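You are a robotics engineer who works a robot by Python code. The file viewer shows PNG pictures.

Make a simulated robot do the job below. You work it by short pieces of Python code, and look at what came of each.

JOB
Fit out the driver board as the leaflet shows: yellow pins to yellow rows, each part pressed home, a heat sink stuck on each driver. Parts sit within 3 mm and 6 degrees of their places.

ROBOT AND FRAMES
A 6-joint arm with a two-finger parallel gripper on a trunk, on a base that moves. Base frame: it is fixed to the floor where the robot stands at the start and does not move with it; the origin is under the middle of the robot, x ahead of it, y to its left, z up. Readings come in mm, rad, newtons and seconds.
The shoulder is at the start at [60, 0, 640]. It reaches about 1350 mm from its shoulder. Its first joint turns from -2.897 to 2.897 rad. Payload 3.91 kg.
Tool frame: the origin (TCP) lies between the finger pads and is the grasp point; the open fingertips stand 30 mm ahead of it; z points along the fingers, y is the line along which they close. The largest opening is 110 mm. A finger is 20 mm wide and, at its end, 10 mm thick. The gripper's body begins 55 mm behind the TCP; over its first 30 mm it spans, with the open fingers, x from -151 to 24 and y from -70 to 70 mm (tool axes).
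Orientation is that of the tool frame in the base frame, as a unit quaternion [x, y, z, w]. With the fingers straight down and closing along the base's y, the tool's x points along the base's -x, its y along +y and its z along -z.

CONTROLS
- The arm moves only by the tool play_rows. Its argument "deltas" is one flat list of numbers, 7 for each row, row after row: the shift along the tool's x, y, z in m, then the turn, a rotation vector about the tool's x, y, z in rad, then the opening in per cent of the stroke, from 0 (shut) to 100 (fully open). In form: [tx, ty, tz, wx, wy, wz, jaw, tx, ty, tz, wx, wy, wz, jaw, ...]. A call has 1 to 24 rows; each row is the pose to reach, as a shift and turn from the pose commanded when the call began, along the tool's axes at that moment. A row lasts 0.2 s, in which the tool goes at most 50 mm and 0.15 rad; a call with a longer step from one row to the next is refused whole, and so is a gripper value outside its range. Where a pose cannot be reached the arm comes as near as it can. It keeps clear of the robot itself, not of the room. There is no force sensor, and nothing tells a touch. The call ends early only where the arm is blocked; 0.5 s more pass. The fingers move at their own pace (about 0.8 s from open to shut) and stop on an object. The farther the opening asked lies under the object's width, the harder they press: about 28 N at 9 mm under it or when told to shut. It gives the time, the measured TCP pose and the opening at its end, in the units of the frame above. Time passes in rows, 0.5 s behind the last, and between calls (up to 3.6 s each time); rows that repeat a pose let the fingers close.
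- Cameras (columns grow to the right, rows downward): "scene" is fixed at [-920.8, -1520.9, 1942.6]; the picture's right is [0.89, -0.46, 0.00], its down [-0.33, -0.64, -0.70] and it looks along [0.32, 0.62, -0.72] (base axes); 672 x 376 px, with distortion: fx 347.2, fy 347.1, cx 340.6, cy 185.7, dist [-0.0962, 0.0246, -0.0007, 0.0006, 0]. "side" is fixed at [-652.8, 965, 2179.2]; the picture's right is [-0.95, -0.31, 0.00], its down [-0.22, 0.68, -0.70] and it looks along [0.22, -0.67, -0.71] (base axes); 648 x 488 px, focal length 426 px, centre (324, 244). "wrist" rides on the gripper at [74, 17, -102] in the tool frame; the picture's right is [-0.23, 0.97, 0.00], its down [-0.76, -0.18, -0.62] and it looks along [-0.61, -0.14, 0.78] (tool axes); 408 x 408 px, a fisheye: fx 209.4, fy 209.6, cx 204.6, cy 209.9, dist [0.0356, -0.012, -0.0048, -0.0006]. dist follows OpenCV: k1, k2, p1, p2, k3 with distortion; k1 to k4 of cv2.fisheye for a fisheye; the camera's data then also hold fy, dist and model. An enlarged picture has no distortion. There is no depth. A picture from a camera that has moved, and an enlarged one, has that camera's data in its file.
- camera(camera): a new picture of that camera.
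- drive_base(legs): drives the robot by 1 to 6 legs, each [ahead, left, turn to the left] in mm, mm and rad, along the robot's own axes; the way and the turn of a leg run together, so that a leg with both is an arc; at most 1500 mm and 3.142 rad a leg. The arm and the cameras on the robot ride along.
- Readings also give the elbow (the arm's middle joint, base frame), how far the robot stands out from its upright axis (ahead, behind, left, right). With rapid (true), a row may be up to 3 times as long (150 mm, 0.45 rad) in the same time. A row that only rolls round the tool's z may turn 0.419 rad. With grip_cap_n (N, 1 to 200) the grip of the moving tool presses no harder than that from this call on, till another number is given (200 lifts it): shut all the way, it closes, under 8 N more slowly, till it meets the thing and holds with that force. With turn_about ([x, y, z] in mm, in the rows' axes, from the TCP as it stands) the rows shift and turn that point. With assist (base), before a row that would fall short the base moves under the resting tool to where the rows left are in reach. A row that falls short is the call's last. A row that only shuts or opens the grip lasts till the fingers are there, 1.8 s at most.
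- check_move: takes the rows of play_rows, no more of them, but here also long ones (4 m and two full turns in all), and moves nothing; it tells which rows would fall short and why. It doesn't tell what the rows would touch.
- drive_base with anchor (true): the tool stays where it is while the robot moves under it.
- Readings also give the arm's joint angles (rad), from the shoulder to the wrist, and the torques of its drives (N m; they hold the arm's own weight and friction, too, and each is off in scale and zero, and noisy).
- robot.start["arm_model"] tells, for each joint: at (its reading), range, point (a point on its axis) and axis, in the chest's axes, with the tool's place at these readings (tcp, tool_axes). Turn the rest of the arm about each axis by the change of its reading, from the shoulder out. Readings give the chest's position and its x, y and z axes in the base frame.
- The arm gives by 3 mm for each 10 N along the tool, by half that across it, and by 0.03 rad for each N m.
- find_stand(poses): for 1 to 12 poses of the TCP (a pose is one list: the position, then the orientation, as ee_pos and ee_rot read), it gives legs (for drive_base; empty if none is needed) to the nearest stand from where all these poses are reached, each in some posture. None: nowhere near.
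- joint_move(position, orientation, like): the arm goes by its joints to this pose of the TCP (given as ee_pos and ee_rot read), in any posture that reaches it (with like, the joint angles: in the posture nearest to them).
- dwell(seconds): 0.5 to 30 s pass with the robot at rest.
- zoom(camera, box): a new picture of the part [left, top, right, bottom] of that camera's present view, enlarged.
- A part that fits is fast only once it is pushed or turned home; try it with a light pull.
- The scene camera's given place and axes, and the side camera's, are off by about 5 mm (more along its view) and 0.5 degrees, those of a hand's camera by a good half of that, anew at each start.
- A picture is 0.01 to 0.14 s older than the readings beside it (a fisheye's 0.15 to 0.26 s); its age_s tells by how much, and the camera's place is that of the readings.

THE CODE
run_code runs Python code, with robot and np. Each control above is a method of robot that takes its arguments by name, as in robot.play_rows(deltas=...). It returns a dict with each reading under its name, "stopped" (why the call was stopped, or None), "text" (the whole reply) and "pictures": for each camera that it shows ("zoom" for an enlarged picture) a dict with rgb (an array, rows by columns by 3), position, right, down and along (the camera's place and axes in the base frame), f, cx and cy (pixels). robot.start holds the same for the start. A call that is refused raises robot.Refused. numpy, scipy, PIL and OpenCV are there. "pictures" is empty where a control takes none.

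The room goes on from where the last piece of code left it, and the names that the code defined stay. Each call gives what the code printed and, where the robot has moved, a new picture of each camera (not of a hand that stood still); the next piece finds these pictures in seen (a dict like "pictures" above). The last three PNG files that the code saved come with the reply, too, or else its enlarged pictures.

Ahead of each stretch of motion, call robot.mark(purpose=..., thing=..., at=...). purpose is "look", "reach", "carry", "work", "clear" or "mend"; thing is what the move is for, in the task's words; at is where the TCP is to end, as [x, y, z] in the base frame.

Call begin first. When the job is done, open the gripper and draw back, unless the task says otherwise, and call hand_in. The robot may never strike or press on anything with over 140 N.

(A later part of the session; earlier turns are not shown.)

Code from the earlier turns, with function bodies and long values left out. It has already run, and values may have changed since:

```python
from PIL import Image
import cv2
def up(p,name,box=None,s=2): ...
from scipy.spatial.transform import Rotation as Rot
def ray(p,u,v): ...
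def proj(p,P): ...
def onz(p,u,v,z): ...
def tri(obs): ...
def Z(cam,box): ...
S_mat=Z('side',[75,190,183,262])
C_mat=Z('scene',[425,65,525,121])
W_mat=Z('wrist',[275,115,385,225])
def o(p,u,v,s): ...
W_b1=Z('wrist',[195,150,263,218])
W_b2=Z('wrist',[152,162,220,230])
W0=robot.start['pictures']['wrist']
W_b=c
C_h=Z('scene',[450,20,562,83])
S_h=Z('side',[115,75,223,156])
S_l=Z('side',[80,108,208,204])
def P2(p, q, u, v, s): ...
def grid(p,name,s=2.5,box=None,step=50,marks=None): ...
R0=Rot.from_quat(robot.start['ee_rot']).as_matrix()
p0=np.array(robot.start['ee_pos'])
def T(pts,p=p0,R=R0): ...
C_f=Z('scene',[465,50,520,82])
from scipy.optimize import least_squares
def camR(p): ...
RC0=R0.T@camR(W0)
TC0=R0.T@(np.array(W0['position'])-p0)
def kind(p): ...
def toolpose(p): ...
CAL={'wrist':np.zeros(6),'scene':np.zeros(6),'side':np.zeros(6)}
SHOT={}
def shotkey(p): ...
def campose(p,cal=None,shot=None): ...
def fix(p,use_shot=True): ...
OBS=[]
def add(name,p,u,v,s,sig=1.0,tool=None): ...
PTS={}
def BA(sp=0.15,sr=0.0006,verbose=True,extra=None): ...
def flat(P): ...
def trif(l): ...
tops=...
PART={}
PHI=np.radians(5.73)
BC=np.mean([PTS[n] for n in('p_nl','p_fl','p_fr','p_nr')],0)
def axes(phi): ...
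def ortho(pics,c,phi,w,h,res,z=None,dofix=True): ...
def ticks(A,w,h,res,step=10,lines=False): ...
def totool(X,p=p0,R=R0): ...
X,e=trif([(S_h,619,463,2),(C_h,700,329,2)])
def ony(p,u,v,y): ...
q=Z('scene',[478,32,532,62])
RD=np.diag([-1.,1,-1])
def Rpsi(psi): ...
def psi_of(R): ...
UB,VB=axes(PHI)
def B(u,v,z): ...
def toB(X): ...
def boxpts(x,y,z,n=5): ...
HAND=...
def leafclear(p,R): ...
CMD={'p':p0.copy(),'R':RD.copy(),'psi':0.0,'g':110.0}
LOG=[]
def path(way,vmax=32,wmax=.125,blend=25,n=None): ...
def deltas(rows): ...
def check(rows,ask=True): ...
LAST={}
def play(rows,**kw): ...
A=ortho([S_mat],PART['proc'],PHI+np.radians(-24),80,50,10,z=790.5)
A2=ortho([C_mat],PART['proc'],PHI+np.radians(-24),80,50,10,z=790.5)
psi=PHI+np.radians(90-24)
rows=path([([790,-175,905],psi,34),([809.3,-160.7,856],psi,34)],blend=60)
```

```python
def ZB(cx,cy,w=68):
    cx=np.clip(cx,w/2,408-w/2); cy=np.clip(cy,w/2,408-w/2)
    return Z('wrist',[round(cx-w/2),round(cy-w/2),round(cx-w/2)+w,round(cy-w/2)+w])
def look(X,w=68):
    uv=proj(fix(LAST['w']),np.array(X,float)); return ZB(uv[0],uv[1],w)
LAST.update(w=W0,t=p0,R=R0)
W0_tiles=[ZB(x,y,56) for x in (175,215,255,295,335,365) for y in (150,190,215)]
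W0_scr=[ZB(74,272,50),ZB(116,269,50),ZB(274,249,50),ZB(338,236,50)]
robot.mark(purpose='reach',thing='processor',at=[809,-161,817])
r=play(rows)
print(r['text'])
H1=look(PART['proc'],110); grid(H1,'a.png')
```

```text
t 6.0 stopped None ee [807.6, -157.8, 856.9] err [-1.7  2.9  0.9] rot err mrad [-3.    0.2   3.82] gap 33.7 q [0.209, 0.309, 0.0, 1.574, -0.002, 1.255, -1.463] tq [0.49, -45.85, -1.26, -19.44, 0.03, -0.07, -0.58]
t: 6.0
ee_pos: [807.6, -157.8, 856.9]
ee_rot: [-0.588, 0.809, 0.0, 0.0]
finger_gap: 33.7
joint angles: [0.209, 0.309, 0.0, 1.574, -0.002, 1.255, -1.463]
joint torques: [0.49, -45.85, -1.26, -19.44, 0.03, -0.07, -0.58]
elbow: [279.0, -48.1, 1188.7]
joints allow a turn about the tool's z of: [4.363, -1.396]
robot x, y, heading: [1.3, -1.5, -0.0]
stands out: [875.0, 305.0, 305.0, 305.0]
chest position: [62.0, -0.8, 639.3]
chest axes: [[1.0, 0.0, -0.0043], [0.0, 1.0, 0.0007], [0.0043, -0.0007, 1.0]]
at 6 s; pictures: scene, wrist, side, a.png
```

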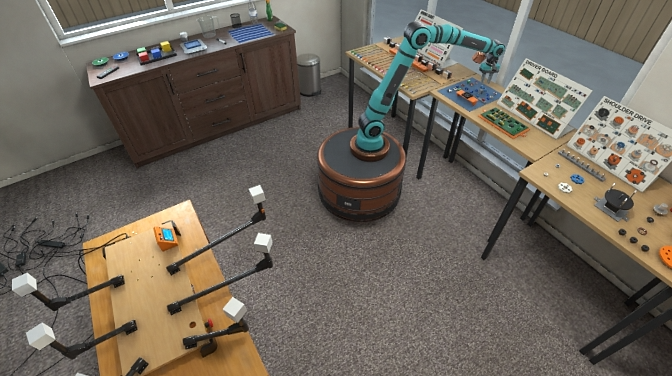

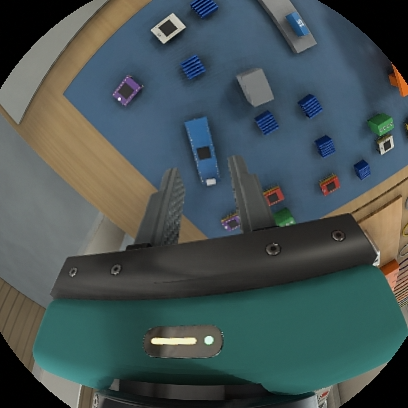

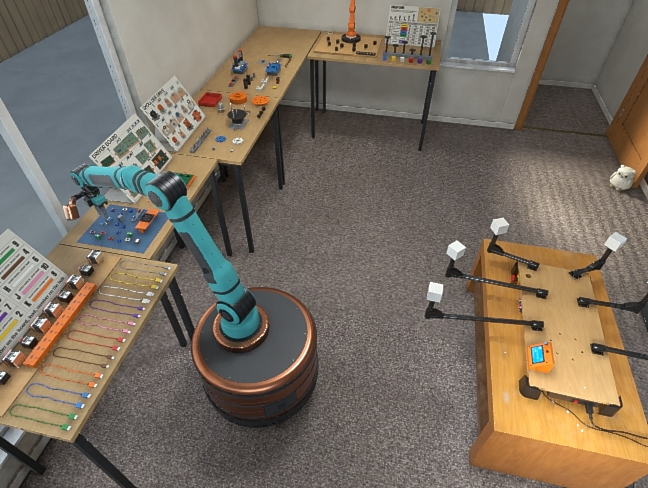

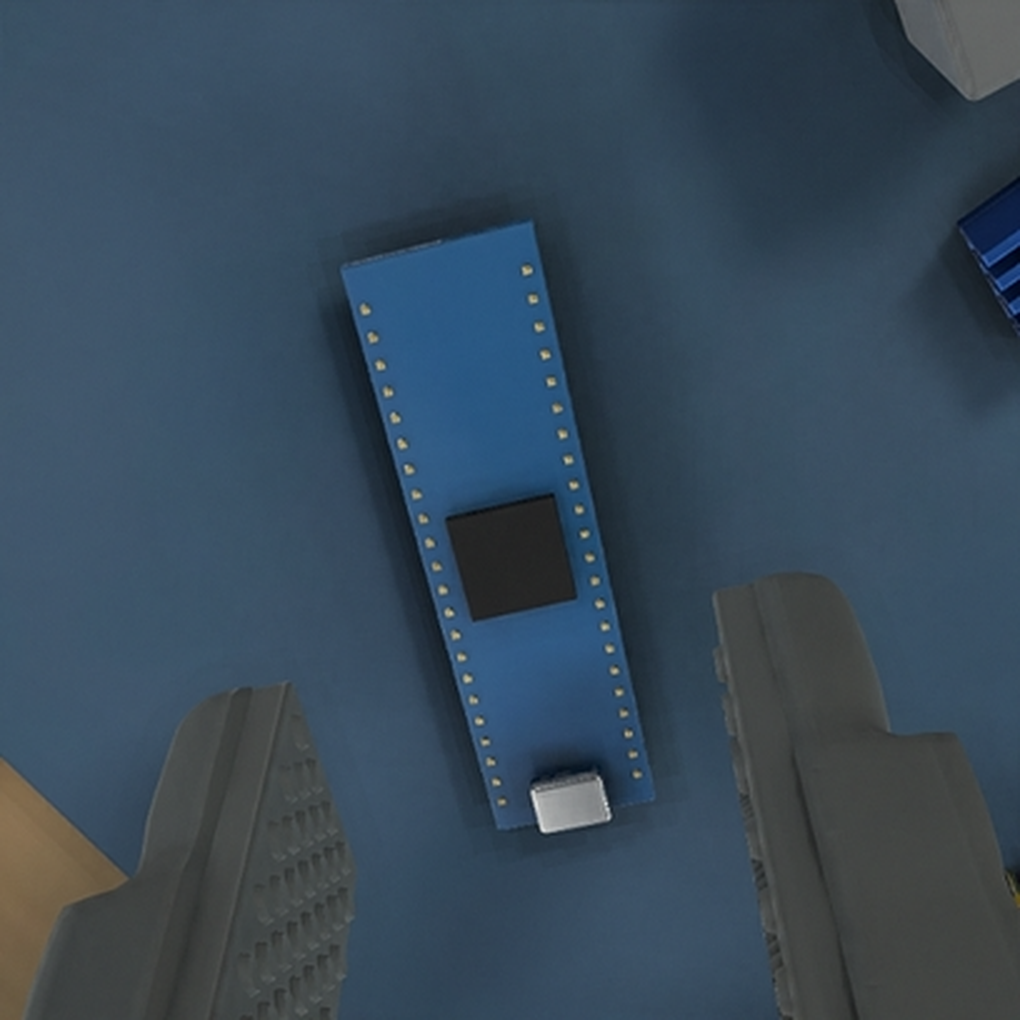

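```python
print(LAST['t'], LAST['R'], Rot.from_matrix(LAST['R']).as_quat()*1000)
W1=LAST['w']; W1_tiles=[ZB(x,y,68) for x in (70,125,180,235,290,345,374) for y in (34,85,140,195)]
print({k:v for k,v in H1.items() if k!='rgb'})
W1_scr=[ZB(74,272,50),ZB(116,269,50),ZB(274,249,50),ZB(338,236,50)]
Image.fromarray(np.vstack([np.hstack([q['rgb'] for q in W0_scr]),np.hstack([q['rgb'] for q in W1_scr])])).save('c.png')
F3=ZB(172,185,56); F4=ZB(235,175,56)
Image.fromarray(np.hstack([grid(F3,None,2),grid(F4,None,2)])).save('b.png')
A=ortho(W1_tiles,[700,-165,0],PHI,300,350,3.5,z=791); Image.fromarray(ticks(A,300,350,3.5,20)).save('a.png')
```

```text
[ 808.99 -158.44  855.75] [[-0.31 -0.95 -0.  ]
 [-0.95  0.31 -0.  ]
 [ 0.   -0.   -1.  ]] [-587.42  809.28   -1.16   -0.96]
{'position': array([ 770.2, -223. ,  958.7]), 'right': array([-0.86,  0.52,  0.  ]), 'down': array([0.41, 0.67, 0.62]), 'along': array([ 0.32,  0.53, -0.78]), 'f': 691.1, 'cx': 206.1, 'cy': 414.1, 'age_s': 0.18}
at 6 s; pictures: c.png, b.png, a.png
```

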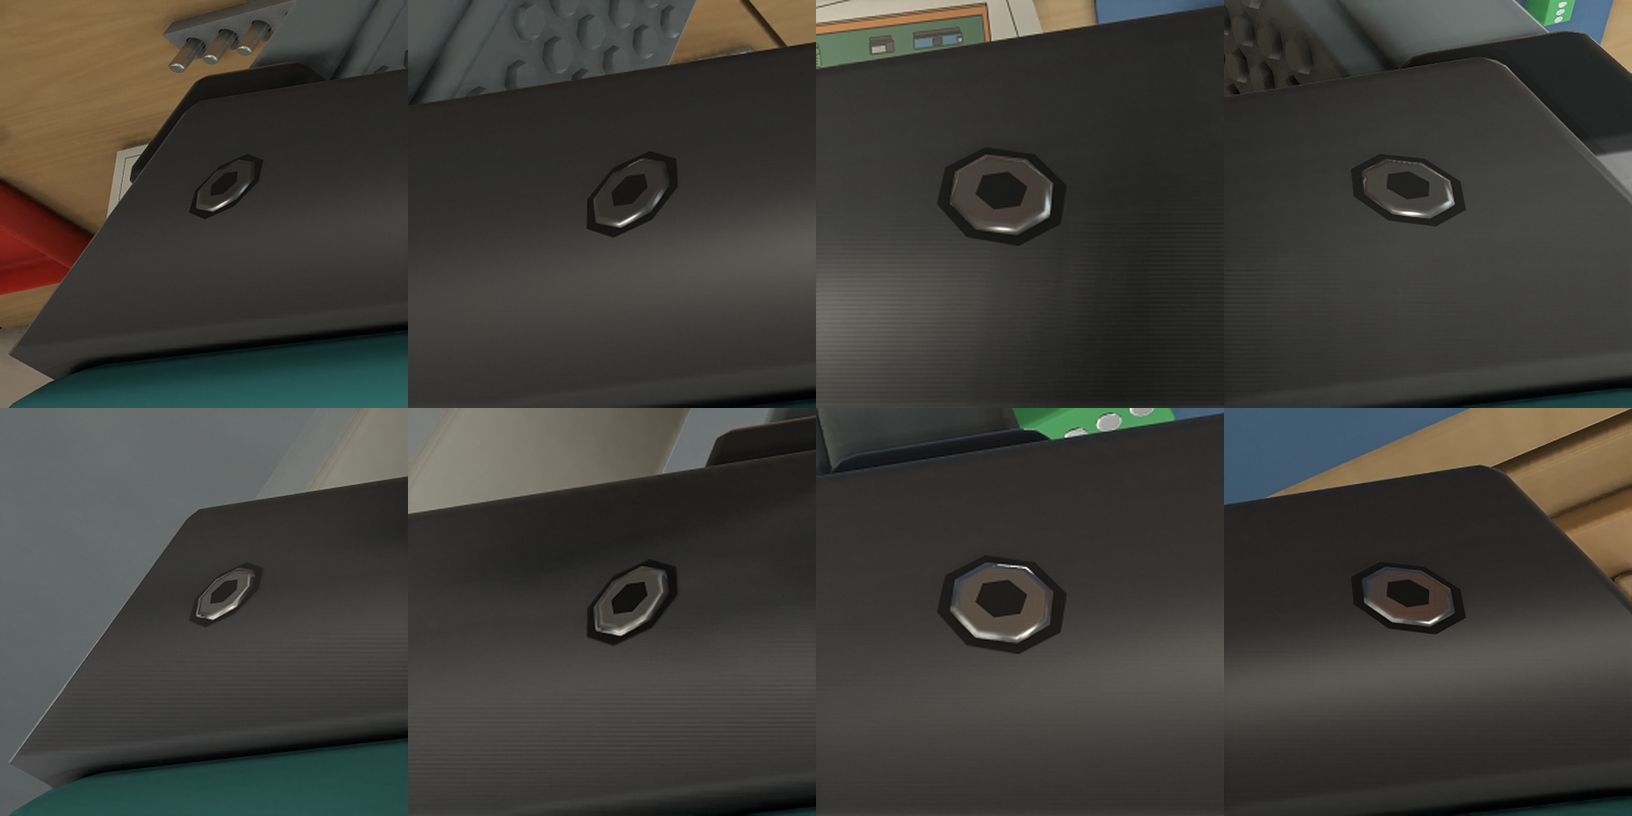

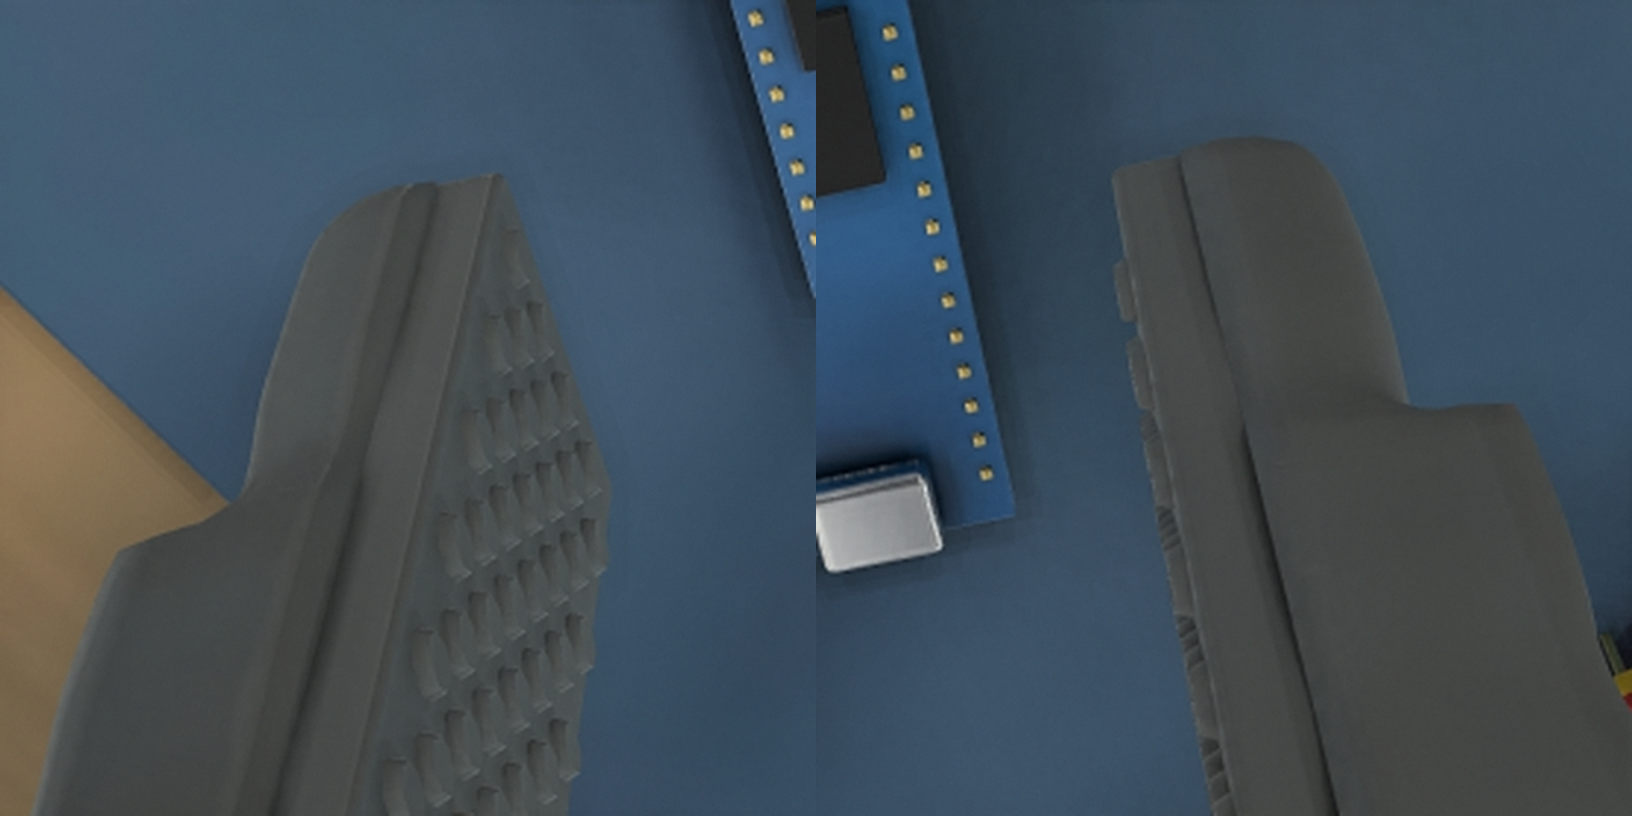

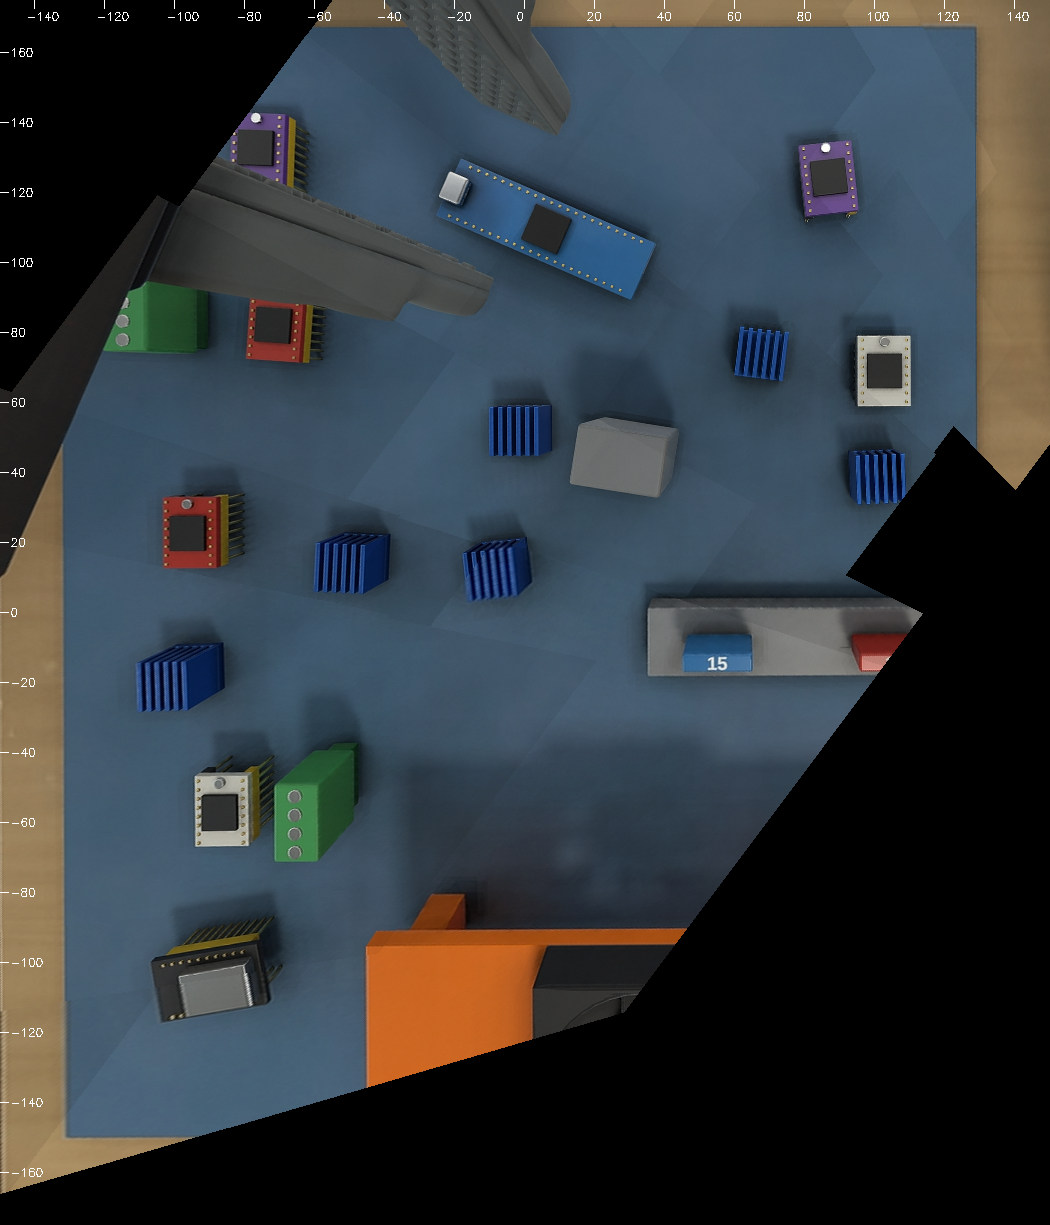

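```python
def add3(name,pics,X,sig_mm=.3):
    """observation: the ray through the point X as seen by the present calibration"""
    p=pics[0] if isinstance(pics,list) else pics
    t,R=campose(p,shot=SHOT.get(shotkey(p))); c=R.T@(np.array(X)-t); n=np.linalg.norm(c)
    OBS.append(dict(name=name,p={k:v for k,v in p.items() if k!='rgb'},c=c/n,sig=sig_mm/n,tool=None))
def opx(c,phi,w,h,res,z,x,y):
    U,V=axes(phi); X=np.array(c,float)+((x+.5)/res-w/2)*U+(h/2-(y+.5)/res)*V; X[2]=z; return X
om=lambda x,y: opx([700,-165,0],PHI,300,350,3.5,791,x,y)
for n,xy in dict(proc=(546,229),dW1=(219.5,812),dR1=(187,533),dR2=(272,326),dP1=(255,147.5),dP2=(829,177),dW2=(884,371)).items():
    add3('c_'+n,W1,om(*xy),.25)
    for q in tops[n]: add('c_'+n,*q,sig=2)
add3('m_nl',W1,om(65,1137),.4)
add3('fan_nl',W1,om(367,946),.4) if False else None
add3('m_fr',W1,om(976,27),.3); add('m_fr',S_mat,420,227,2,2)
add('f',F3,500,173,2,4,tool=[10,-16.85,30]); add('f',F3,611,487,2,5,tool=[-10,-16.85,30]); add('f',F4,296,169,2,4,tool=[10,16.85,30])
SCR=[(W0_scr[0],225,188),(W0_scr[1],222,189),(W0_scr[2],186,190),(W0_scr[3],184,185)]
for i,(q,u,v) in enumerate(SCR): add('s%d'%i,q,u,v,1,1)
for i,uv in zip((3,2,1,0),[(401,191),(468,231),(638,327),(708,367)]): add('s%d'%i,C_f,*uv,2,4)
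def flat(P):
    z=[P[n][2] for n in ('p_nl','p_fl','p_fr','p_nr')]; m=[P[n][2] for n in('m_nl','m_nr','m_fl','m_fr')]
    d=[P['c_'+n][2] for n in('dW1','dW2','dR1','dR2','dP1','dP2')]
    s=[totool(P['s%d'%i],*toolpose(W0)) for i in range(4)]
    sh=SHOT0=None
    out=[(a-np.mean(z))/.1 for a in z]+[(a-np.mean(m))/.1 for a in m]+[(a-np.mean(d))/.1 for a in d]
    out+=[(np.linalg.norm(P['p_nl']-P['p_nr'])-240)/.3,(np.linalg.norm(P['p_fl']-P['p_fr'])-240)/.3,(np.linalg.norm(P['p_nl']-P['p_fl'])-140)/.3,(np.linalg.norm(P['p_nr']-P['p_fr'])-140)/.3]
    return out
for i in range(4): PTS['s%d'%i]=T([22,[-45,-28,28,45][i],-63])
sol=BA(sp=.5,sr=.002,extra=flat)
for i in range(4):
    b=[b for b in OBS if b['name']=='s%d'%i][0]; Rr=RC0@Rot.from_rotvec(CAL['wrist'][3:]).as_matrix(); d=Rr@b['c']; O=TC0+CAL['wrist'][:3]; print(O+d*(22-O[0])/d[0])
P1=[look(PART['proc']+s*axes(PHI+np.radians(-24))[0]*17,60) for s in(-1,1)]
A=ortho(P1,PART['proc'],PHI+np.radians(-24),70,26,20,z=790.3); Image.fromarray(ticks(A,70,26,20,5)).save('a.png')
```

```text
wrist [-3.37 -0.98  3.24] [-3.87 -2.16 -6.09]
scene [-2.04  4.7  -5.36] [-1.88 -6.65 -3.03]
side [-6.6   5.66  1.27] [-0.71  1.64 -2.26]
sd wrist [0.37 0.38 0.32] [2.49 2.2  1.69] cost 44.56653883545282 89
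shot [ 353.2 -435.4 1230.7] [0.21 0.07 0.2 ] [0.07 0.27 0.11]
shot [ 770.2 -223.   958.7] [-0.11 -0.11 -0.07] [-0.39 -0.2   0.26]
L_bl [ 764.67 -324.01  783.56] sd [1.44 1.12 1.44] res [1.   1.04]
L_br [ 808.51 -740.72  783.23] sd [1.84 1.29 1.72] res [0.47 0.35]
L_tl [ 915.74 -306.34 1042.17] sd [1.57 1.32 1.34] res [0.05 0.07]
L_tr [ 958.06 -725.98 1041.61] sd [1.96 1.5  1.6 ] res [0.22 0.19]
c_dP1 [824.19 -75.03 790.45] sd [0.65 0.78 0.79] res [0.06 0.54 0.3 ]
c_dP2 [ 832.33 -239.29  790.45] sd [0.65 0.59 0.79] res [0.04 0.46 0.19]
c_dR1 [712.51 -66.71 790.45] sd [0.6  0.74 0.79] res [0.03 0.28 0.38 0.52]
c_dR2 [773.92 -84.99 790.46] sd [0.58 0.72 0.79] res [0.03 0.58 0.05]
c_dW1 [633.96 -83.93 790.44] sd [0.7  0.74 0.79] res [0.11 0.57 1.14 1.01]
c_dW2 [ 778.7  -260.55  790.45] sd [0.59 0.6  0.79] res [0.05 0.25 0.55 0.45]
c_proc [ 809.49 -160.08  790.3 ] sd [0.63 0.66 1.19] res [0.05 0.52 0.9 ]
cap1 [ 707.67 -410.3   800.22] sd [1.09 0.66 1.26] res [0.15 0.27 0.05]
cap2 [ 710.64 -444.06  800.65] sd [1.13 0.67 1.29] res [0.35 0.7  0.12]
cap3 [ 714.05 -478.04  800.58] sd [1.16 0.69 1.31] res [0.26 0.25 0.06]
fan_nl [ 574.88 -148.52  815.51] sd [0.99 0.91 1.14] res [0.48 0.59 1.03]
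m_fl [858.39  -2.62 778.53] sd [1.33 1.14 0.92] res [0.48 0.56]
m_fr [ 887.07 -280.86  778.53] sd [0.98 0.82 0.92] res [0.07 0.83]
m_nl [520.8  -37.47 778.54] sd [0.86 0.88 0.91] res [0.23 0.67 0.22 0.27]
m_nr [ 549.54 -315.12  778.53] sd [0.89 0.84 0.92] res [0.42 0.34 0.32]
p_fl [ 710.15 -364.85  792.17] sd [0.73 0.67 0.92] res [0.5  0.62 0.22]
p_fr [ 734.18 -603.68  792.16] sd [1.01 0.7  0.92] res [0.88 0.44 0.28]
p_nl [ 570.81 -378.93  792.16] sd [0.7  0.62 0.92] res [0.27 0.45 0.16]
p_nr [ 594.92 -617.64  792.16] sd [1.01 0.66 0.92] res [0.45 0.59]
s0 [ 404.09 -497.69 1190.54] sd [0.91 1.   0.74] res [0.   0.15]
s1 [ 403.89 -477.26 1190.27] sd [1.07 0.87 0.85] res [0.   0.54]
s2 [ 402.74 -427.55 1191.18] sd [2.26 0.8  1.77] res [0.   0.27]
s3 [ 400.25 -409.04 1193.19] sd [4.27 2.85 3.33] res [0.   0.09]
scrL [ 638.36 -351.88  782.73] sd [1.02 0.78 1.24] res [0.42 0.52 0.42]
scrR [ 666.86 -630.97  782.3 ] sd [1.26 0.94 1.4 ] res [0.41 0.25 0.2 ]
tool res [0.29 0.34 0.22 0.5  0.72 0.94 0.82 0.95 0.77]
[ 22.   -46.81 -61.73]
[ 22.   -26.14 -61.3 ]
[ 22.    25.02 -61.3 ]
[ 22.    46.1  -61.32]
at 6 s; pictures: a.png
```

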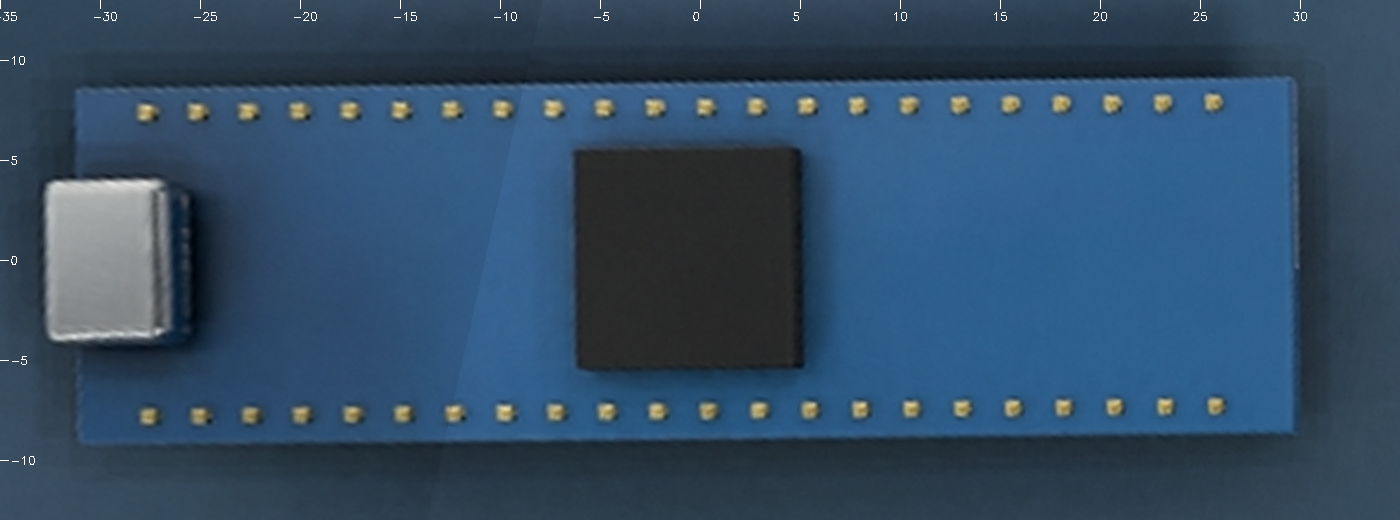

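```python
# extra unknowns: PAR; tool points may be functions of PAR
PAR={'e':(0.5,1.0),'w':(10.,.3),'tz':(30.,.15),'xs':(22.,2),'zs':(-61.5,2),'y1':(25.5,3),'y2':(46.5,3)}
PV={k:v[0] for k,v in PAR.items()}
OBS[:]=[b for b in OBS if not b['name'].startswith('s') or b['name'].startswith('scr')]
for i in range(4): PTS.pop('s%d'%i,None)
def fing(t):
    sx,sy,g=np.sign(t[0]),np.sign(t[1]),abs(t[1]); return lambda V:[sx*V['w'],sy*(g+V['e']),V['tz']]
for b in OBS:
    if b['tool'] is not None and not callable(b['tool']): b['tool']=fing(b['tool'])
def scr(i): return lambda V:[V['xs'],[-V['y2'],-V['y1'],V['y1'],V['y2']][i],V['zs']]
for i,(q,u,v) in enumerate(SCR): add('f',q,u,v,1,1.5,tool=scr(i))
for i,uv in zip((3,2,1,0),[(401,191),(468,231),(638,327),(708,367)]): add('f',C_f,*uv,2,4,tool=scr(i))
def BA(sp=0.5,sr=0.002,show=(),extra=None):
    names=sorted({b['name'] for b in OBS if b['tool'] is None})
    keys=list(dict.fromkeys(shotkey(b['p']) for b in OBS if kind(b['p'])=='wrist')); pn=list(PAR)
    for n in names:
        if n not in PTS:
            A=np.zeros((3,3)); bb=np.zeros(3)
            for b in OBS:
                if b['name']==n:
                    t,R=campose(b['p']); d=R@b['c']; M=np.eye(3)-np.outer(d,d); A+=M; bb+=M@t
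            A[2,2]+=1e-4; bb[2]+=1e-4*790; PTS[n]=np.linalg.solve(A,bb)
    ni={n:i for i,n in enumerate(names)}; ki={k:i for i,k in enumerate(keys)}; n0=18+len(pn); n1=n0+6*len(keys)
    x0=np.concatenate([CAL['wrist'],CAL['scene'],CAL['side'],[PV[k] for k in pn]]+[SHOT.get(k,np.zeros(6)) for k in keys]+[PTS[n] for n in names])
    groups={}
    for i,b in enumerate(OBS): groups.setdefault(shotkey(b['p']),[]).append(i)
    C=np.array([b['c'] for b in OBS]); SG=np.array([b['sig'] for b in OBS]); pm=np.array([PAR[k] for k in pn])
    TP={k:toolpose(OBS[ids[0]]['p']) for k,ids in groups.items() if k in ki}; k0=shotkey(W0)
    def un(x): return {'wrist':x[:6],'scene':x[6:12],'side':x[12:18]},dict(zip(pn,x[18:n0])),x[n0:n1].reshape(-1,6),x[n1:].reshape(-1,3)
    def f(x,raw=False):
        cal,V,sh,P=un(x); E=np.zeros((len(OBS),3)); D=np.zeros(len(OBS)); Rm=RC0@Rot.from_rotvec(cal['wrist'][3:]).as_matrix(); tm=TC0+cal['wrist'][:3]
        RS=Rot.from_rotvec(sh[:,3:]).as_matrix()
        for k,ids in groups.items():
            kk=k if k in ki else k0; tt=TP[kk][0]+sh[ki[kk],:3]; RR=RS[ki[kk]]@TP[kk][1]
            t,R=(tt+RR@tm,RR@Rm) if k in ki else campose(OBS[ids[0]]['p'],cal)
            X=np.array([P[ni[OBS[i]['name']]] if OBS[i]['tool'] is None else tt+RR@np.array(OBS[i]['tool'](V)) for i in ids])
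            q=(X-t)@R; n=np.linalg.norm(q,axis=1); D[ids]=n; E[ids]=q/n[:,None]-C[ids]
        if raw: return np.linalg.norm(E,axis=1)*D
        r=[(E/SG[:,None]).ravel(),x[:3]/3,x[3:6]/.006,x[6:9]/6,x[9:12]/.009,x[12:15]/6,x[15:18]/.009,(x[18:n0]-pm[:,0])/pm[:,1],(sh[:,:3]/sp).ravel(),(sh[:,3:]/sr).ravel(),(P[:,2]-790)/200]
        if extra: r.append(np.array(extra({n:P[ni[n]] for n in names},V)))
        return np.concatenate(r)
    sol=least_squares(f,x0,x_scale='jac',loss='soft_l1',f_scale=2.5,max_nfev=25)
    cal,V,sh,P=un(sol.x); CAL.update({k:v.copy() for k,v in cal.items()}); PV.update(V)
    for k in keys: SHOT[k]=sh[ki[k]].copy()
    for n in names: PTS[n]=P[ni[n]].copy()
    sd=np.sqrt(np.diag(np.linalg.pinv(sol.jac.T@sol.jac))); e=f(sol.x,True)
    print('wrist',CAL['wrist'][:3],CAL['wrist'][3:]*1000,'sd',sd[:3],sd[3:6]*1000,'cost',round(sol.cost,1),len(OBS)); print({k:round(float(v),2) for k,v in PV.items()})
    for k in keys: print('shot',np.array(k[:3]),SHOT[k][:3],SHOT[k][3:]*1000)
    for n in names:
        if any(n.startswith(s) for s in show): print(n,PTS[n],'sd',sd[n1+3*ni[n]:][:3],'res',np.array([e[i] for i,b in enumerate(OBS) if b['name']==n]))
    print('tool res',np.array([e[i] for i,b in enumerate(OBS) if b['tool'] is not None]))
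op=lambda x,y: opx(PART['proc'],PHI+np.radians(-24),70,26,20,790.3,x,y)
for n,xy in dict(pp0=(147,112),pp1=(1213.5,102.5),pp2=(149,416),pp3=(1216,406.3)).items(): add3(n,P1,op(*xy),.05)
for n,xy in dict(pc0=(76,89),pc1=(1292,77),pc2=(79,443.5),pc3=(1295,433)).items(): add3(n,P1,op(*xy),.07)
def flat2(P,V):
    out=flat_base(P); d=lambda a,b:np.linalg.norm(P[a]-P[b])
    out+=[(d('pp0','pp1')-53.34)/.03,(d('pp2','pp3')-53.34)/.03,(d('pp0','pp2')-15.24)/.03,(d('pp1','pp3')-15.24)/.03]
    for g in('pp','pc'):
        z=[P[g+str(i)][2] for i in range(4)]; out+=[(a-np.mean(z))/.05 for a in z]
    out+=[(P['pp0'][2]-P['pc0'][2]-.5)/.3,(P['c_proc'][2]-P['pc0'][2]-1.1)/.4]
    out+=list((np.mean([P['pp%d'%i]-P['pc%d'%i] for i in range(4)],0))[:2]/.03)
    return out
def flat_base(P):
    z=[P[n][2] for n in ('p_nl','p_fl','p_fr','p_nr')]; m=[P[n][2] for n in('m_nl','m_nr','m_fl','m_fr')]
    d=[P['c_'+n][2] for n in('dW1','dW2','dR1','dR2','dP1','dP2')]
    out=[(a-np.mean(z))/.1 for a in z]+[(a-np.mean(m))/.1 for a in m]+[(a-np.mean(d))/.1 for a in d]
    return out+[(np.linalg.norm(P['p_nl']-P['p_nr'])-240)/.3,(np.linalg.norm(P['p_fl']-P['p_fr'])-240)/.3,(np.linalg.norm(P['p_nl']-P['p_fl'])-140)/.3,(np.linalg.norm(P['p_nr']-P['p_fr'])-140)/.3]
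BA(extra=flat2,show=('p','m','c_'))
print(TC0+CAL['wrist'][:3])
```

```text
wrist [-2.42 -0.45  0.7 ] [-2.46 -4.37 -4.95] sd [0.44 0.25 0.56] [2.35 1.6  1.07] cost 19.2 97
{'e': 1.05, 'w': 9.78, 'tz': 30.01, 'xs': 23.55, 'zs': -64.23, 'y1': 25.31, 'y2': 46.12}
shot [ 353.2 -435.4 1230.7] [ 0.3  -0.02  0.17] [-0.11 -0.68 -0.19]
shot [ 770.2 -223.   958.7] [-0.23 -0.06 -0.16] [-0.63  0.    0.4 ]
c_dP1 [823.56 -76.24 792.78] sd [0.64 0.75 0.88] res [0.05 0.54 0.35]
c_dP2 [ 831.45 -240.43  792.78] sd [0.65 0.6  0.88] res [0.04 0.48 0.19]
c_dR1 [711.99 -67.72 792.78] sd [0.61 0.73 0.87] res [0.04 0.28 0.45 0.46]
c_dR2 [773.31 -86.08 792.79] sd [0.59 0.7  0.87] res [0.03 0.63 0.12]
c_dW1 [633.44 -84.73 792.77] sd [0.7  0.73 0.87] res [0.11 0.55 1.13 1.01]
c_dW2 [ 777.72 -261.61  792.78] sd [0.6  0.61 0.87] res [0.05 0.22 0.52 0.5 ]
c_proc [ 808.62 -161.26  793.  ] sd [0.58 0.6  0.85] res [0.05 0.72 0.66]
m_fl [857.94  -3.9  780.81] sd [1.32 1.13 0.96] res [0.34 0.49]
m_fr [ 886.24 -282.23  780.8 ] sd [0.91 0.79 0.96] res [0.07 0.85]
m_nl [520.46 -38.08 780.82] sd [0.85 0.86 0.95] res [0.16 0.68 0.24 0.25]
m_nr [ 548.6  -315.62  780.8 ] sd [0.9  0.83 0.96] res [0.44 0.49 0.31]
p_fl [ 709.1  -365.66  794.37] sd [0.75 0.66 1.01] res [0.53 0.65 0.2 ]
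p_fr [ 732.64 -604.53  794.35] sd [1.   0.7  1.02] res [0.82 0.4  0.22]
p_nl [ 569.73 -379.41  794.36] sd [0.72 0.61 1.02] res [0.27 0.62 0.13]
p_nr [ 593.36 -618.19  794.36] sd [1.   0.65 1.02] res [0.54 0.53]
pc0 [ 826.67 -134.53  791.97] sd [0.53 0.54 0.78] res [0.01]
pc1 [ 808.01 -192.62  791.97] sd [0.52 0.53 0.78] res [0.01]
pc2 [ 809.73 -129.06  791.97] sd [0.53 0.54 0.78] res [0.01]
pc3 [ 790.99 -187.12  791.97] sd [0.52 0.52 0.78] res [0.01]
pp0 [ 824.28 -137.8   792.48] sd [0.52 0.53 0.77] res [0.01]
pp1 [ 807.92 -188.57  792.48] sd [0.52 0.53 0.77] res [0.01]
pp2 [ 809.79 -133.1   792.49] sd [0.52 0.53 0.77] res [0.02]
pp3 [ 793.42 -183.88  792.48] sd [0.52 0.52 0.77] res [0.02]
tool res [0.12 0.07 0.1  0.06 0.87 0.09 0.12 0.22 0.03 0.25 0.07 0.02 0.02 0.45 0.09 0.13 0.24]
[  71.29   16.35 -102.05]
at 6 s; pictures: none, as the robot has not moved
```

```python
def est(w=None):
    w=w or LAST['w']; t,R=toolpose(w); s=SHOT.get(shotkey(w),np.zeros(6)); return t+s[:3],Rot.from_rotvec(s[3:]).as_matrix()@R
def err():
    t,R=est(); return t-CMD['p'],(psi_of(R)-CMD['psi']+np.pi)%(2*np.pi)-np.pi
pc=np.mean([PTS['pc%d'%i] for i in range(4)],0); tgt=pc+[0,0,30-3.5]; e,ep=err(); print(tgt,e,ep)
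rows=path([(tgt-e,np.radians(72.13)-ep,27)]); check(rows,False)
r=play(rows); print(LAST['t']-tgt)
W2=LAST['w']; P2_=[look(pc+s*axes(PHI+np.radians(-24))[0]*17,68) for s in(-1,1)]; H2=look(pc,120); grid(H2,'a.png',3)
```

```text
[ 808.85 -160.83  818.47] [-0.54  2.2  -0.41] 0.004220725229473921
rows 5 max step 11.5 mm 0.001 rad leaflet {'body': 107, 'box': 183, 'cam': 58, 'wrist': 75}
t 7.5 stopped None ee [806.1, -162.0, 820.3] err [-3.29  1.04  1.42] rot err mrad [-2.91  3.44  1.71] gap 27.0 q [0.213, 0.326, 0.0, 1.616, -0.002, 1.197, -1.468] tq [1.45, -46.94, -0.22, -18.41, 0.0, -0.08, -0.53]
[-1.33 -0.57  1.66]
at 8 s; pictures: scene, wrist, side, a.png
```

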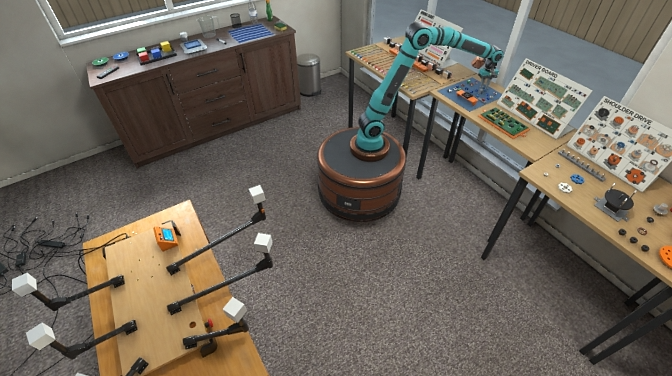

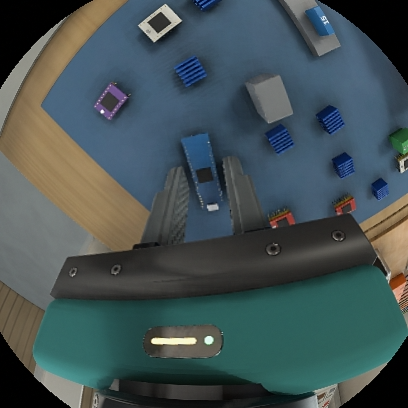

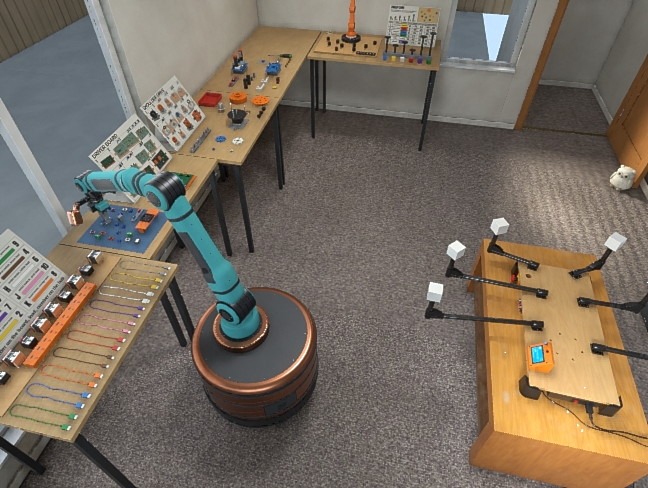

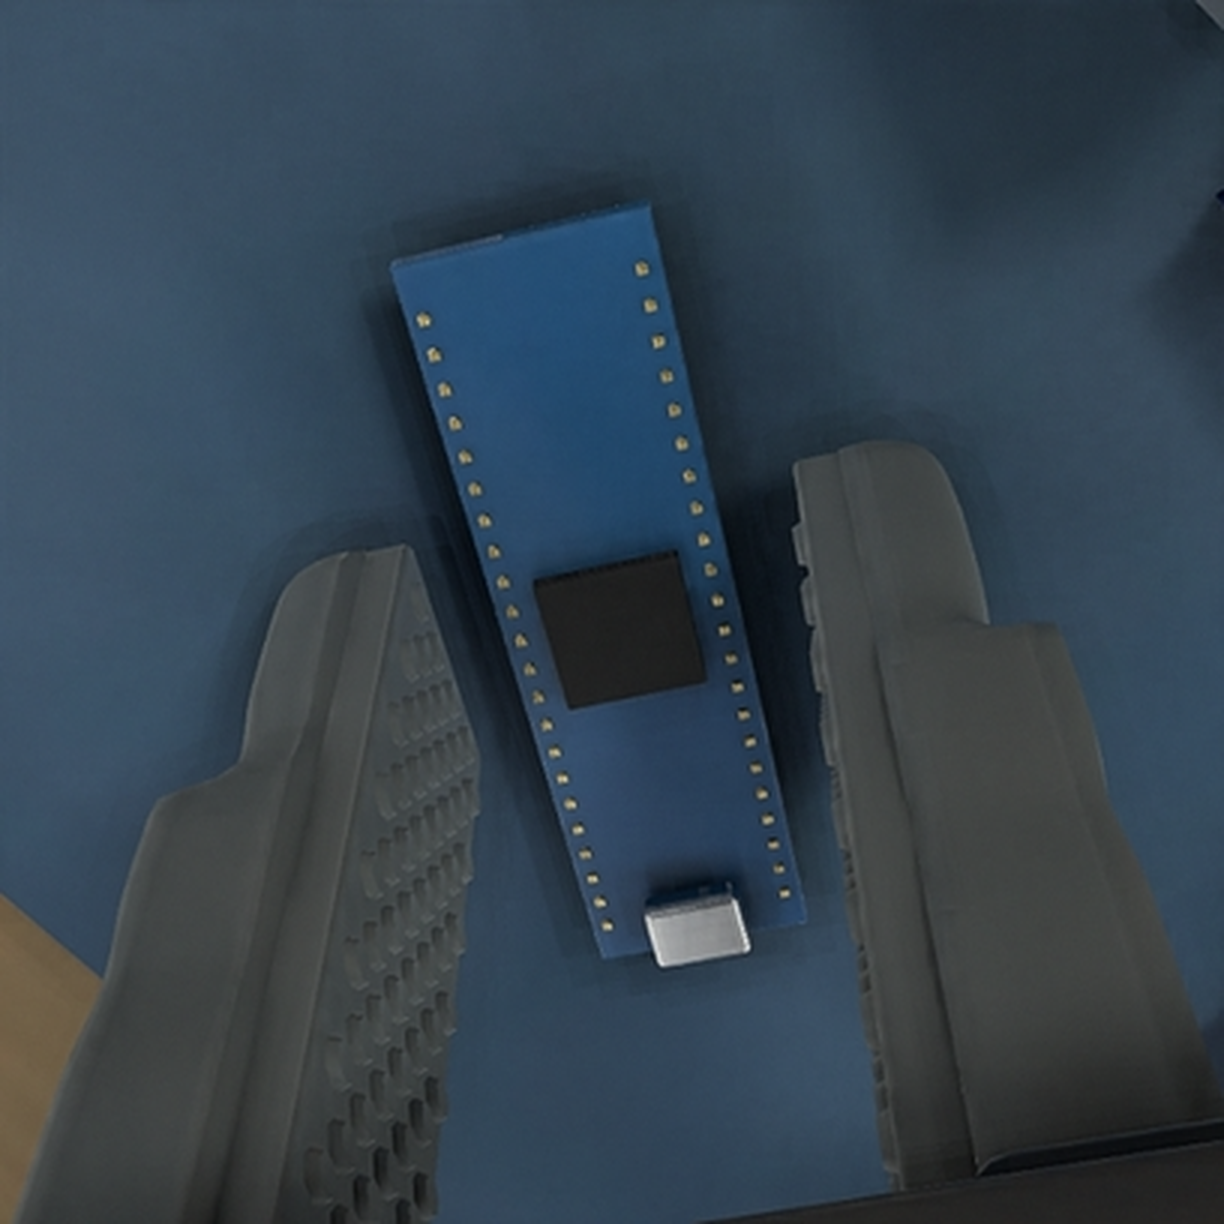

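```python
from scipy.ndimage import map_coordinates, gaussian_filter1d
def intool(p):
    """the picture's camera, in the tool frame"""
    q=dict(p); R=RC0@Rot.from_rotvec(CAL['wrist'][3:]).as_matrix(); q.update(position=TC0+CAL['wrist'][:3],right=R[:,0],down=R[:,1],along=R[:,2]); return q
def best(pics,X,margin=10):
    uv=np.array([proj(p,X) for p in pics]); H,W=pics[0]['rgb'].shape[:2]
    m=np.minimum(np.minimum(uv[...,0],W-1-uv[...,0]),np.minimum(uv[...,1],H-1-uv[...,1]))
    i=m.argmax(0); return i,m.max(0)>margin
def hits(O,X,boxes,eps=.15):
    """boxes: (centre,R,half). True where the sight line O->X is blocked"""
    out=np.zeros(len(X),bool)
    for c,R,h in boxes:
        o_=(O-c)@R; d=(X-O)@R; L=np.linalg.norm(d,axis=1); d=d/L[:,None]; d[np.abs(d)<1e-9]=1e-9
        t1=(-h-o_)/d; t2=(h-o_)/d; tn=np.minimum(t1,t2).max(1); tf=np.maximum(t1,t2).min(1)
        out|=(tn<tf)&(tn<L-eps)&(tf>0)
    return out
def fingerboxes(g,t=np.zeros(3),R=np.eye(3),m=.6):
    L=[]
    for s in(-1,1):
        L.append((t+R@np.array([0,s*(g/2+PV['e']+5),-12.5]),R,np.array([10+m,5+m,42.5+m])))
        L.append((t+R@np.array([0,s*(g/2+PV['e']+7.5),-25]),R,np.array([10+m,7.5+m,33+m])))
    L.append((t+R@np.array([0,0,-90]),R,np.array([25,75,36.]))); return L
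def pose(x,base=np.eye(3)): return x[:3],Rot.from_rotvec(x[3:6]).as_matrix()@base
def blob(p,uv,rad):
    x,y=int(round(uv[0])),int(round(uv[1])); r=int(np.ceil(rad)); A=p['rgb'][y-r:y+r+1,x-r:x+r+1].astype(float)
    yy,xx=np.mgrid[y-r:y+r+1,x-r:x+r+1]; d=np.hypot(xx-uv[0],yy-uv[1])
    ring=(d>rad*.7)&(d<=rad); bg=np.median(A[ring],0); gold=np.array([190,165,90.]); v=gold-bg
    w=np.clip(((A-bg)@v)/(v@v)-.25,0,.5)*(d<=rad)
    if w.sum()<1: return None
    return np.array([(w*xx).sum(),(w*yy).sum()])/w.sum()
def pinfit(pics,M,t0,R0_,occ=(),free=(0,1,2,5),rad=1.05,it=4):
    x=np.r_[t0,0,0,0.]; free=list(free)
    for k in range(it):
        t,R=pose(x,R0_); X=M@R.T+t; idx,ok=best(pics,X,16); ok&=~hits(np.array(pics[0]['position']),X,occ); D=[]
        for j in np.where(ok)[0]:
            p=pics[idx[j]]; s=p['f']/((X[j]-p['position'])@p['along']); b=blob(p,proj(p,X[j]),rad*s)
            if b is not None: D.append((j,idx[j],b,s))
        def f(y):
            xx=x.copy(); xx[free]=y; t,R=pose(xx,R0_); X=M@R.T+t
            return np.concatenate([(proj(pics[i],X[j])-b)/s for j,i,b,s in D])
        sol=least_squares(f,x[free],loss='soft_l1',f_scale=.05); x[free]=sol.x
    t,R=pose(x,R0_); return t,R,dict(n=len(D),rms=float(np.sqrt(np.mean(sol.fun**2))),D=D,x=x)
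def pins(n,sp,along=0,z=.25):
    L=[[(i-(n-1)/2)*2.54,s*sp/2,z] for s in(-1,1) for i in range(n)]; L=np.array(L); return L if along==0 else L[:,[1,0,2]]
def Rz(a): return Rot.from_euler('z',a).as_matrix()
def rel(t,R,w=None):
    tt,RR=est(w); return RR.T@(t-tt),RR.T@R
MP=pins(22,15.24); Rp=Rz(np.radians(-107.87))
for PP,w in((P1,W1),(P2_,W2)):
  for fr in((0,1,2,5),(0,1,2,3,4,5)):
    t,R,i=pinfit([fix(q) for q in PP],MP,pc,Rp,free=fr); tr,Rr=rel(t,R,w); print(t,i['x'][3:]*1000,i['n'],round(i['rms'],3),'in tool',tr,np.degrees(np.arctan2(Rr[1,0],Rr[0,0])))
F5=ZB(178,185,56); F6=ZB(228,175,56)
ft=lambda g:[[sx*PV['w'],sy*(g/2+PV['e']),30] for sx in(1,-1) for sy in(1,-1)]
Image.fromarray(np.hstack([grid(q,None,2,marks=proj(intool(q),ft(27))) for q in(F5,F6)])).save('b.png')
```

```text
[ 808.9  -160.82  792.32] [0.   0.   0.43] 44 0.017 in tool [ 1.94 -0.79 63.28] -0.18273377965515025
[ 808.94 -160.75  792.12] [5.28 3.22 1.1 ] 44 0.011 in tool [ 1.87 -0.81 63.48] -0.22039123846618672
[ 808.16 -161.16  791.28] [0.   0.   0.37] 44 0.042 in tool [-0.53 -0.6  28.84] -0.16548336094988028
[ 808.18 -161.12  791.18] [3.1  2.71 0.8 ] 44 0.039 in tool [-0.59 -0.62 28.94] -0.19027415448204932
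at 8 s; pictures: b.png
```

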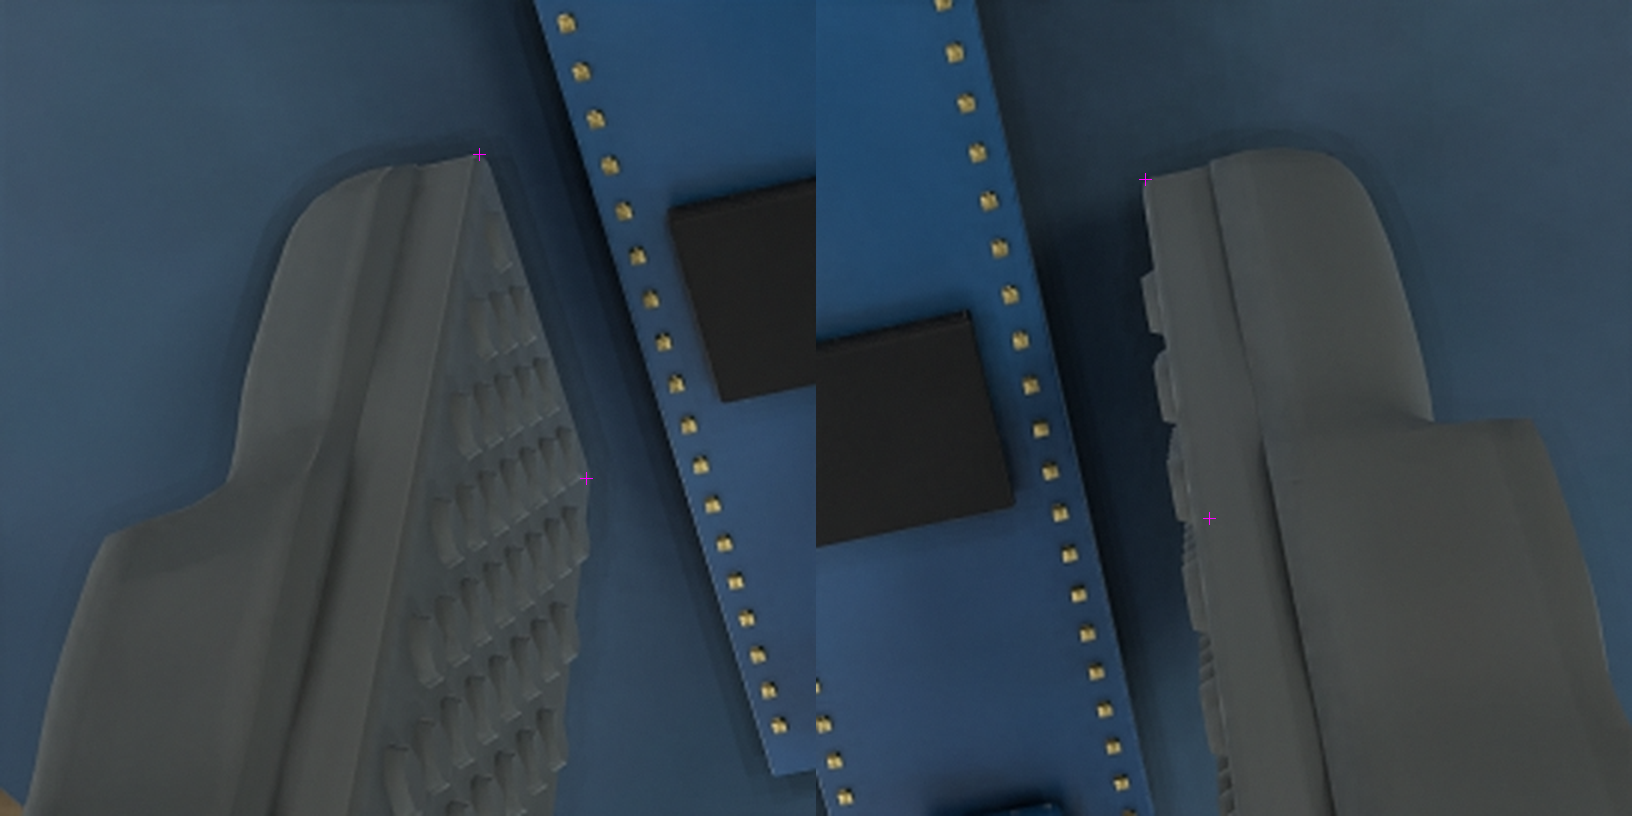

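```python
r=robot.camera(camera='wrist'); print({k:v for k,v in r.items() if k!='pictures'}); w=r['pictures']['wrist']; print(w['position'],W2['position'],w['age_s'],[ (q['position'],q['age_s']) for q in P2_])
LAST['w']=w
P3_=[look(pc+s*axes(PHI+np.radians(-24))[0]*17,68) for s in(-1,1)]
for PP in (P3_,P3_[:1],P3_[1:],P2_[:1],P2_[1:]):
    t,R,i=pinfit([fix(q) for q in PP],MP,pc+[-.7,-.3,-.7],Rp); tr,Rr=rel(t,R,w); print(t,i['n'],round(i['rms'],3),'in tool',tr,np.degrees(np.arctan2(Rr[1,0],Rr[0,0])))
print([(q['f'],q['cx'],q['cy']) for q in P3_])
```

```text
{'stopped': None, 'text': 'taken', 'taken': ''}
[ 769.1 -226.   923.2] [ 769.1 -226.   923.2] 0.174 [(array([ 769.1, -226. ,  923.2]), 0.174), (array([ 769.1, -226. ,  923.2]), 0.174)]
[ 808.15 -161.16  791.29] 44 0.038 in tool [-0.53 -0.6  28.84] -0.15235127043889535
[ 808.23 -161.03  791.04] 30 0.041 in tool [-0.69 -0.63 29.08] -0.1427021296312214
[ 808.06 -161.27  791.61] 29 0.048 in tool [-0.4  -0.54 28.51] -0.20569093503777613
[ 808.23 -161.03  791.04] 30 0.041 in tool [-0.69 -0.63 29.08] -0.14051862846724786
[ 808.06 -161.27  791.62] 29 0.055 in tool [-0.4  -0.55 28.51] -0.212345875799484
[(1226.6, 176.9, 288.2), (1156.7, 237.6, 517.7)]
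at 8 s; pictures: 097_zoom.png, 098_zoom.png
```

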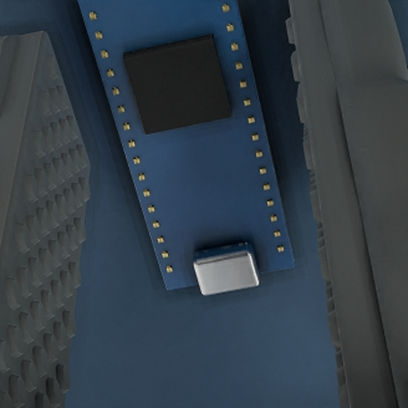

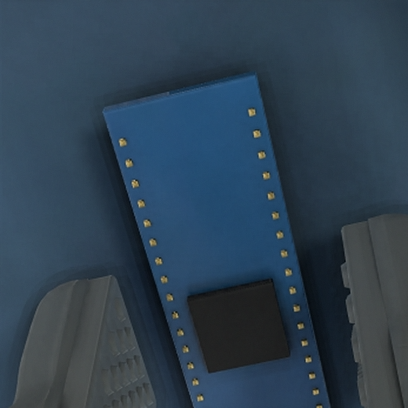

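```python
FP=[fix(q) for q in P3_]
t,R,i=pinfit(FP,MP,pc+[-.7,-.3,-.7],Rp)
X=MP@R.T+t
print(np.array([[j,k,*((b-proj(FP[k],X[j])))] for j,k,b,s in i['D']]).T)
a=ortho(P3_[:1],t,np.radians(-107.87+90),70,22,20); b=ortho(P3_[1:],t,np.radians(-107.87+90),70,22,20)
Image.fromarray(np.vstack([a,b])).save('a.png')
```

```text
[[ 0.    1.    2.    3.    4.    5.    6.    7.    8.    9.   10.   11.   12.   13.   14.   15.   16.   17.   18.   19.   20.   21.   22.   23.   24.   25.
  26.   27.   28.   29.   30.   31.   32.   33.   34.   35.   36.   37.   38.   39.   40.   41.   42.   43.  ]
 [ 0.    0.    0.    0.    0.    0.    0.    0.    0.    0.    0.    1.    1.    1.    1.    1.    1.    1.    1.    1.    1.    1.    0.    0.    0.    0.
   0.    0.    0.    0.    0.    0.    0.    0.    1.    1.    1.    1.    1.    1.    1.    1.    1.    1.  ]
 [ 0.06 -0.1  -0.24 -0.31 -0.12 -0.34 -0.26 -0.27 -0.21 -0.56 -0.49  0.05  0.19  0.05  0.    0.06 -0.04 -0.16 -0.09  0.   -0.01 -0.14  0.    0.17  0.11  0.09
   0.15  0.13  0.22  0.23  0.51  0.69  1.25  0.92  1.17  0.69  0.04  0.14 -0.2  -0.23 -0.24 -0.22 -0.21 -0.27]
 [-0.09 -0.06 -0.    0.06  0.18  0.18  0.21  0.27  0.23  0.42  0.24  0.65  0.24  0.04 -0.16 -0.   -0.07  0.06 -0.19 -0.   -0.08 -0.09 -0.35 -0.14 -0.06  0.01
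  -0.04 -0.01  0.1   0.02  0.16  0.04  0.03  0.04  0.26  0.03 -0.2  -0.26 -0.27 -0.27 -0.22 -0.29 -0.15 -0.23]]
at 8 s; pictures: a.png
```

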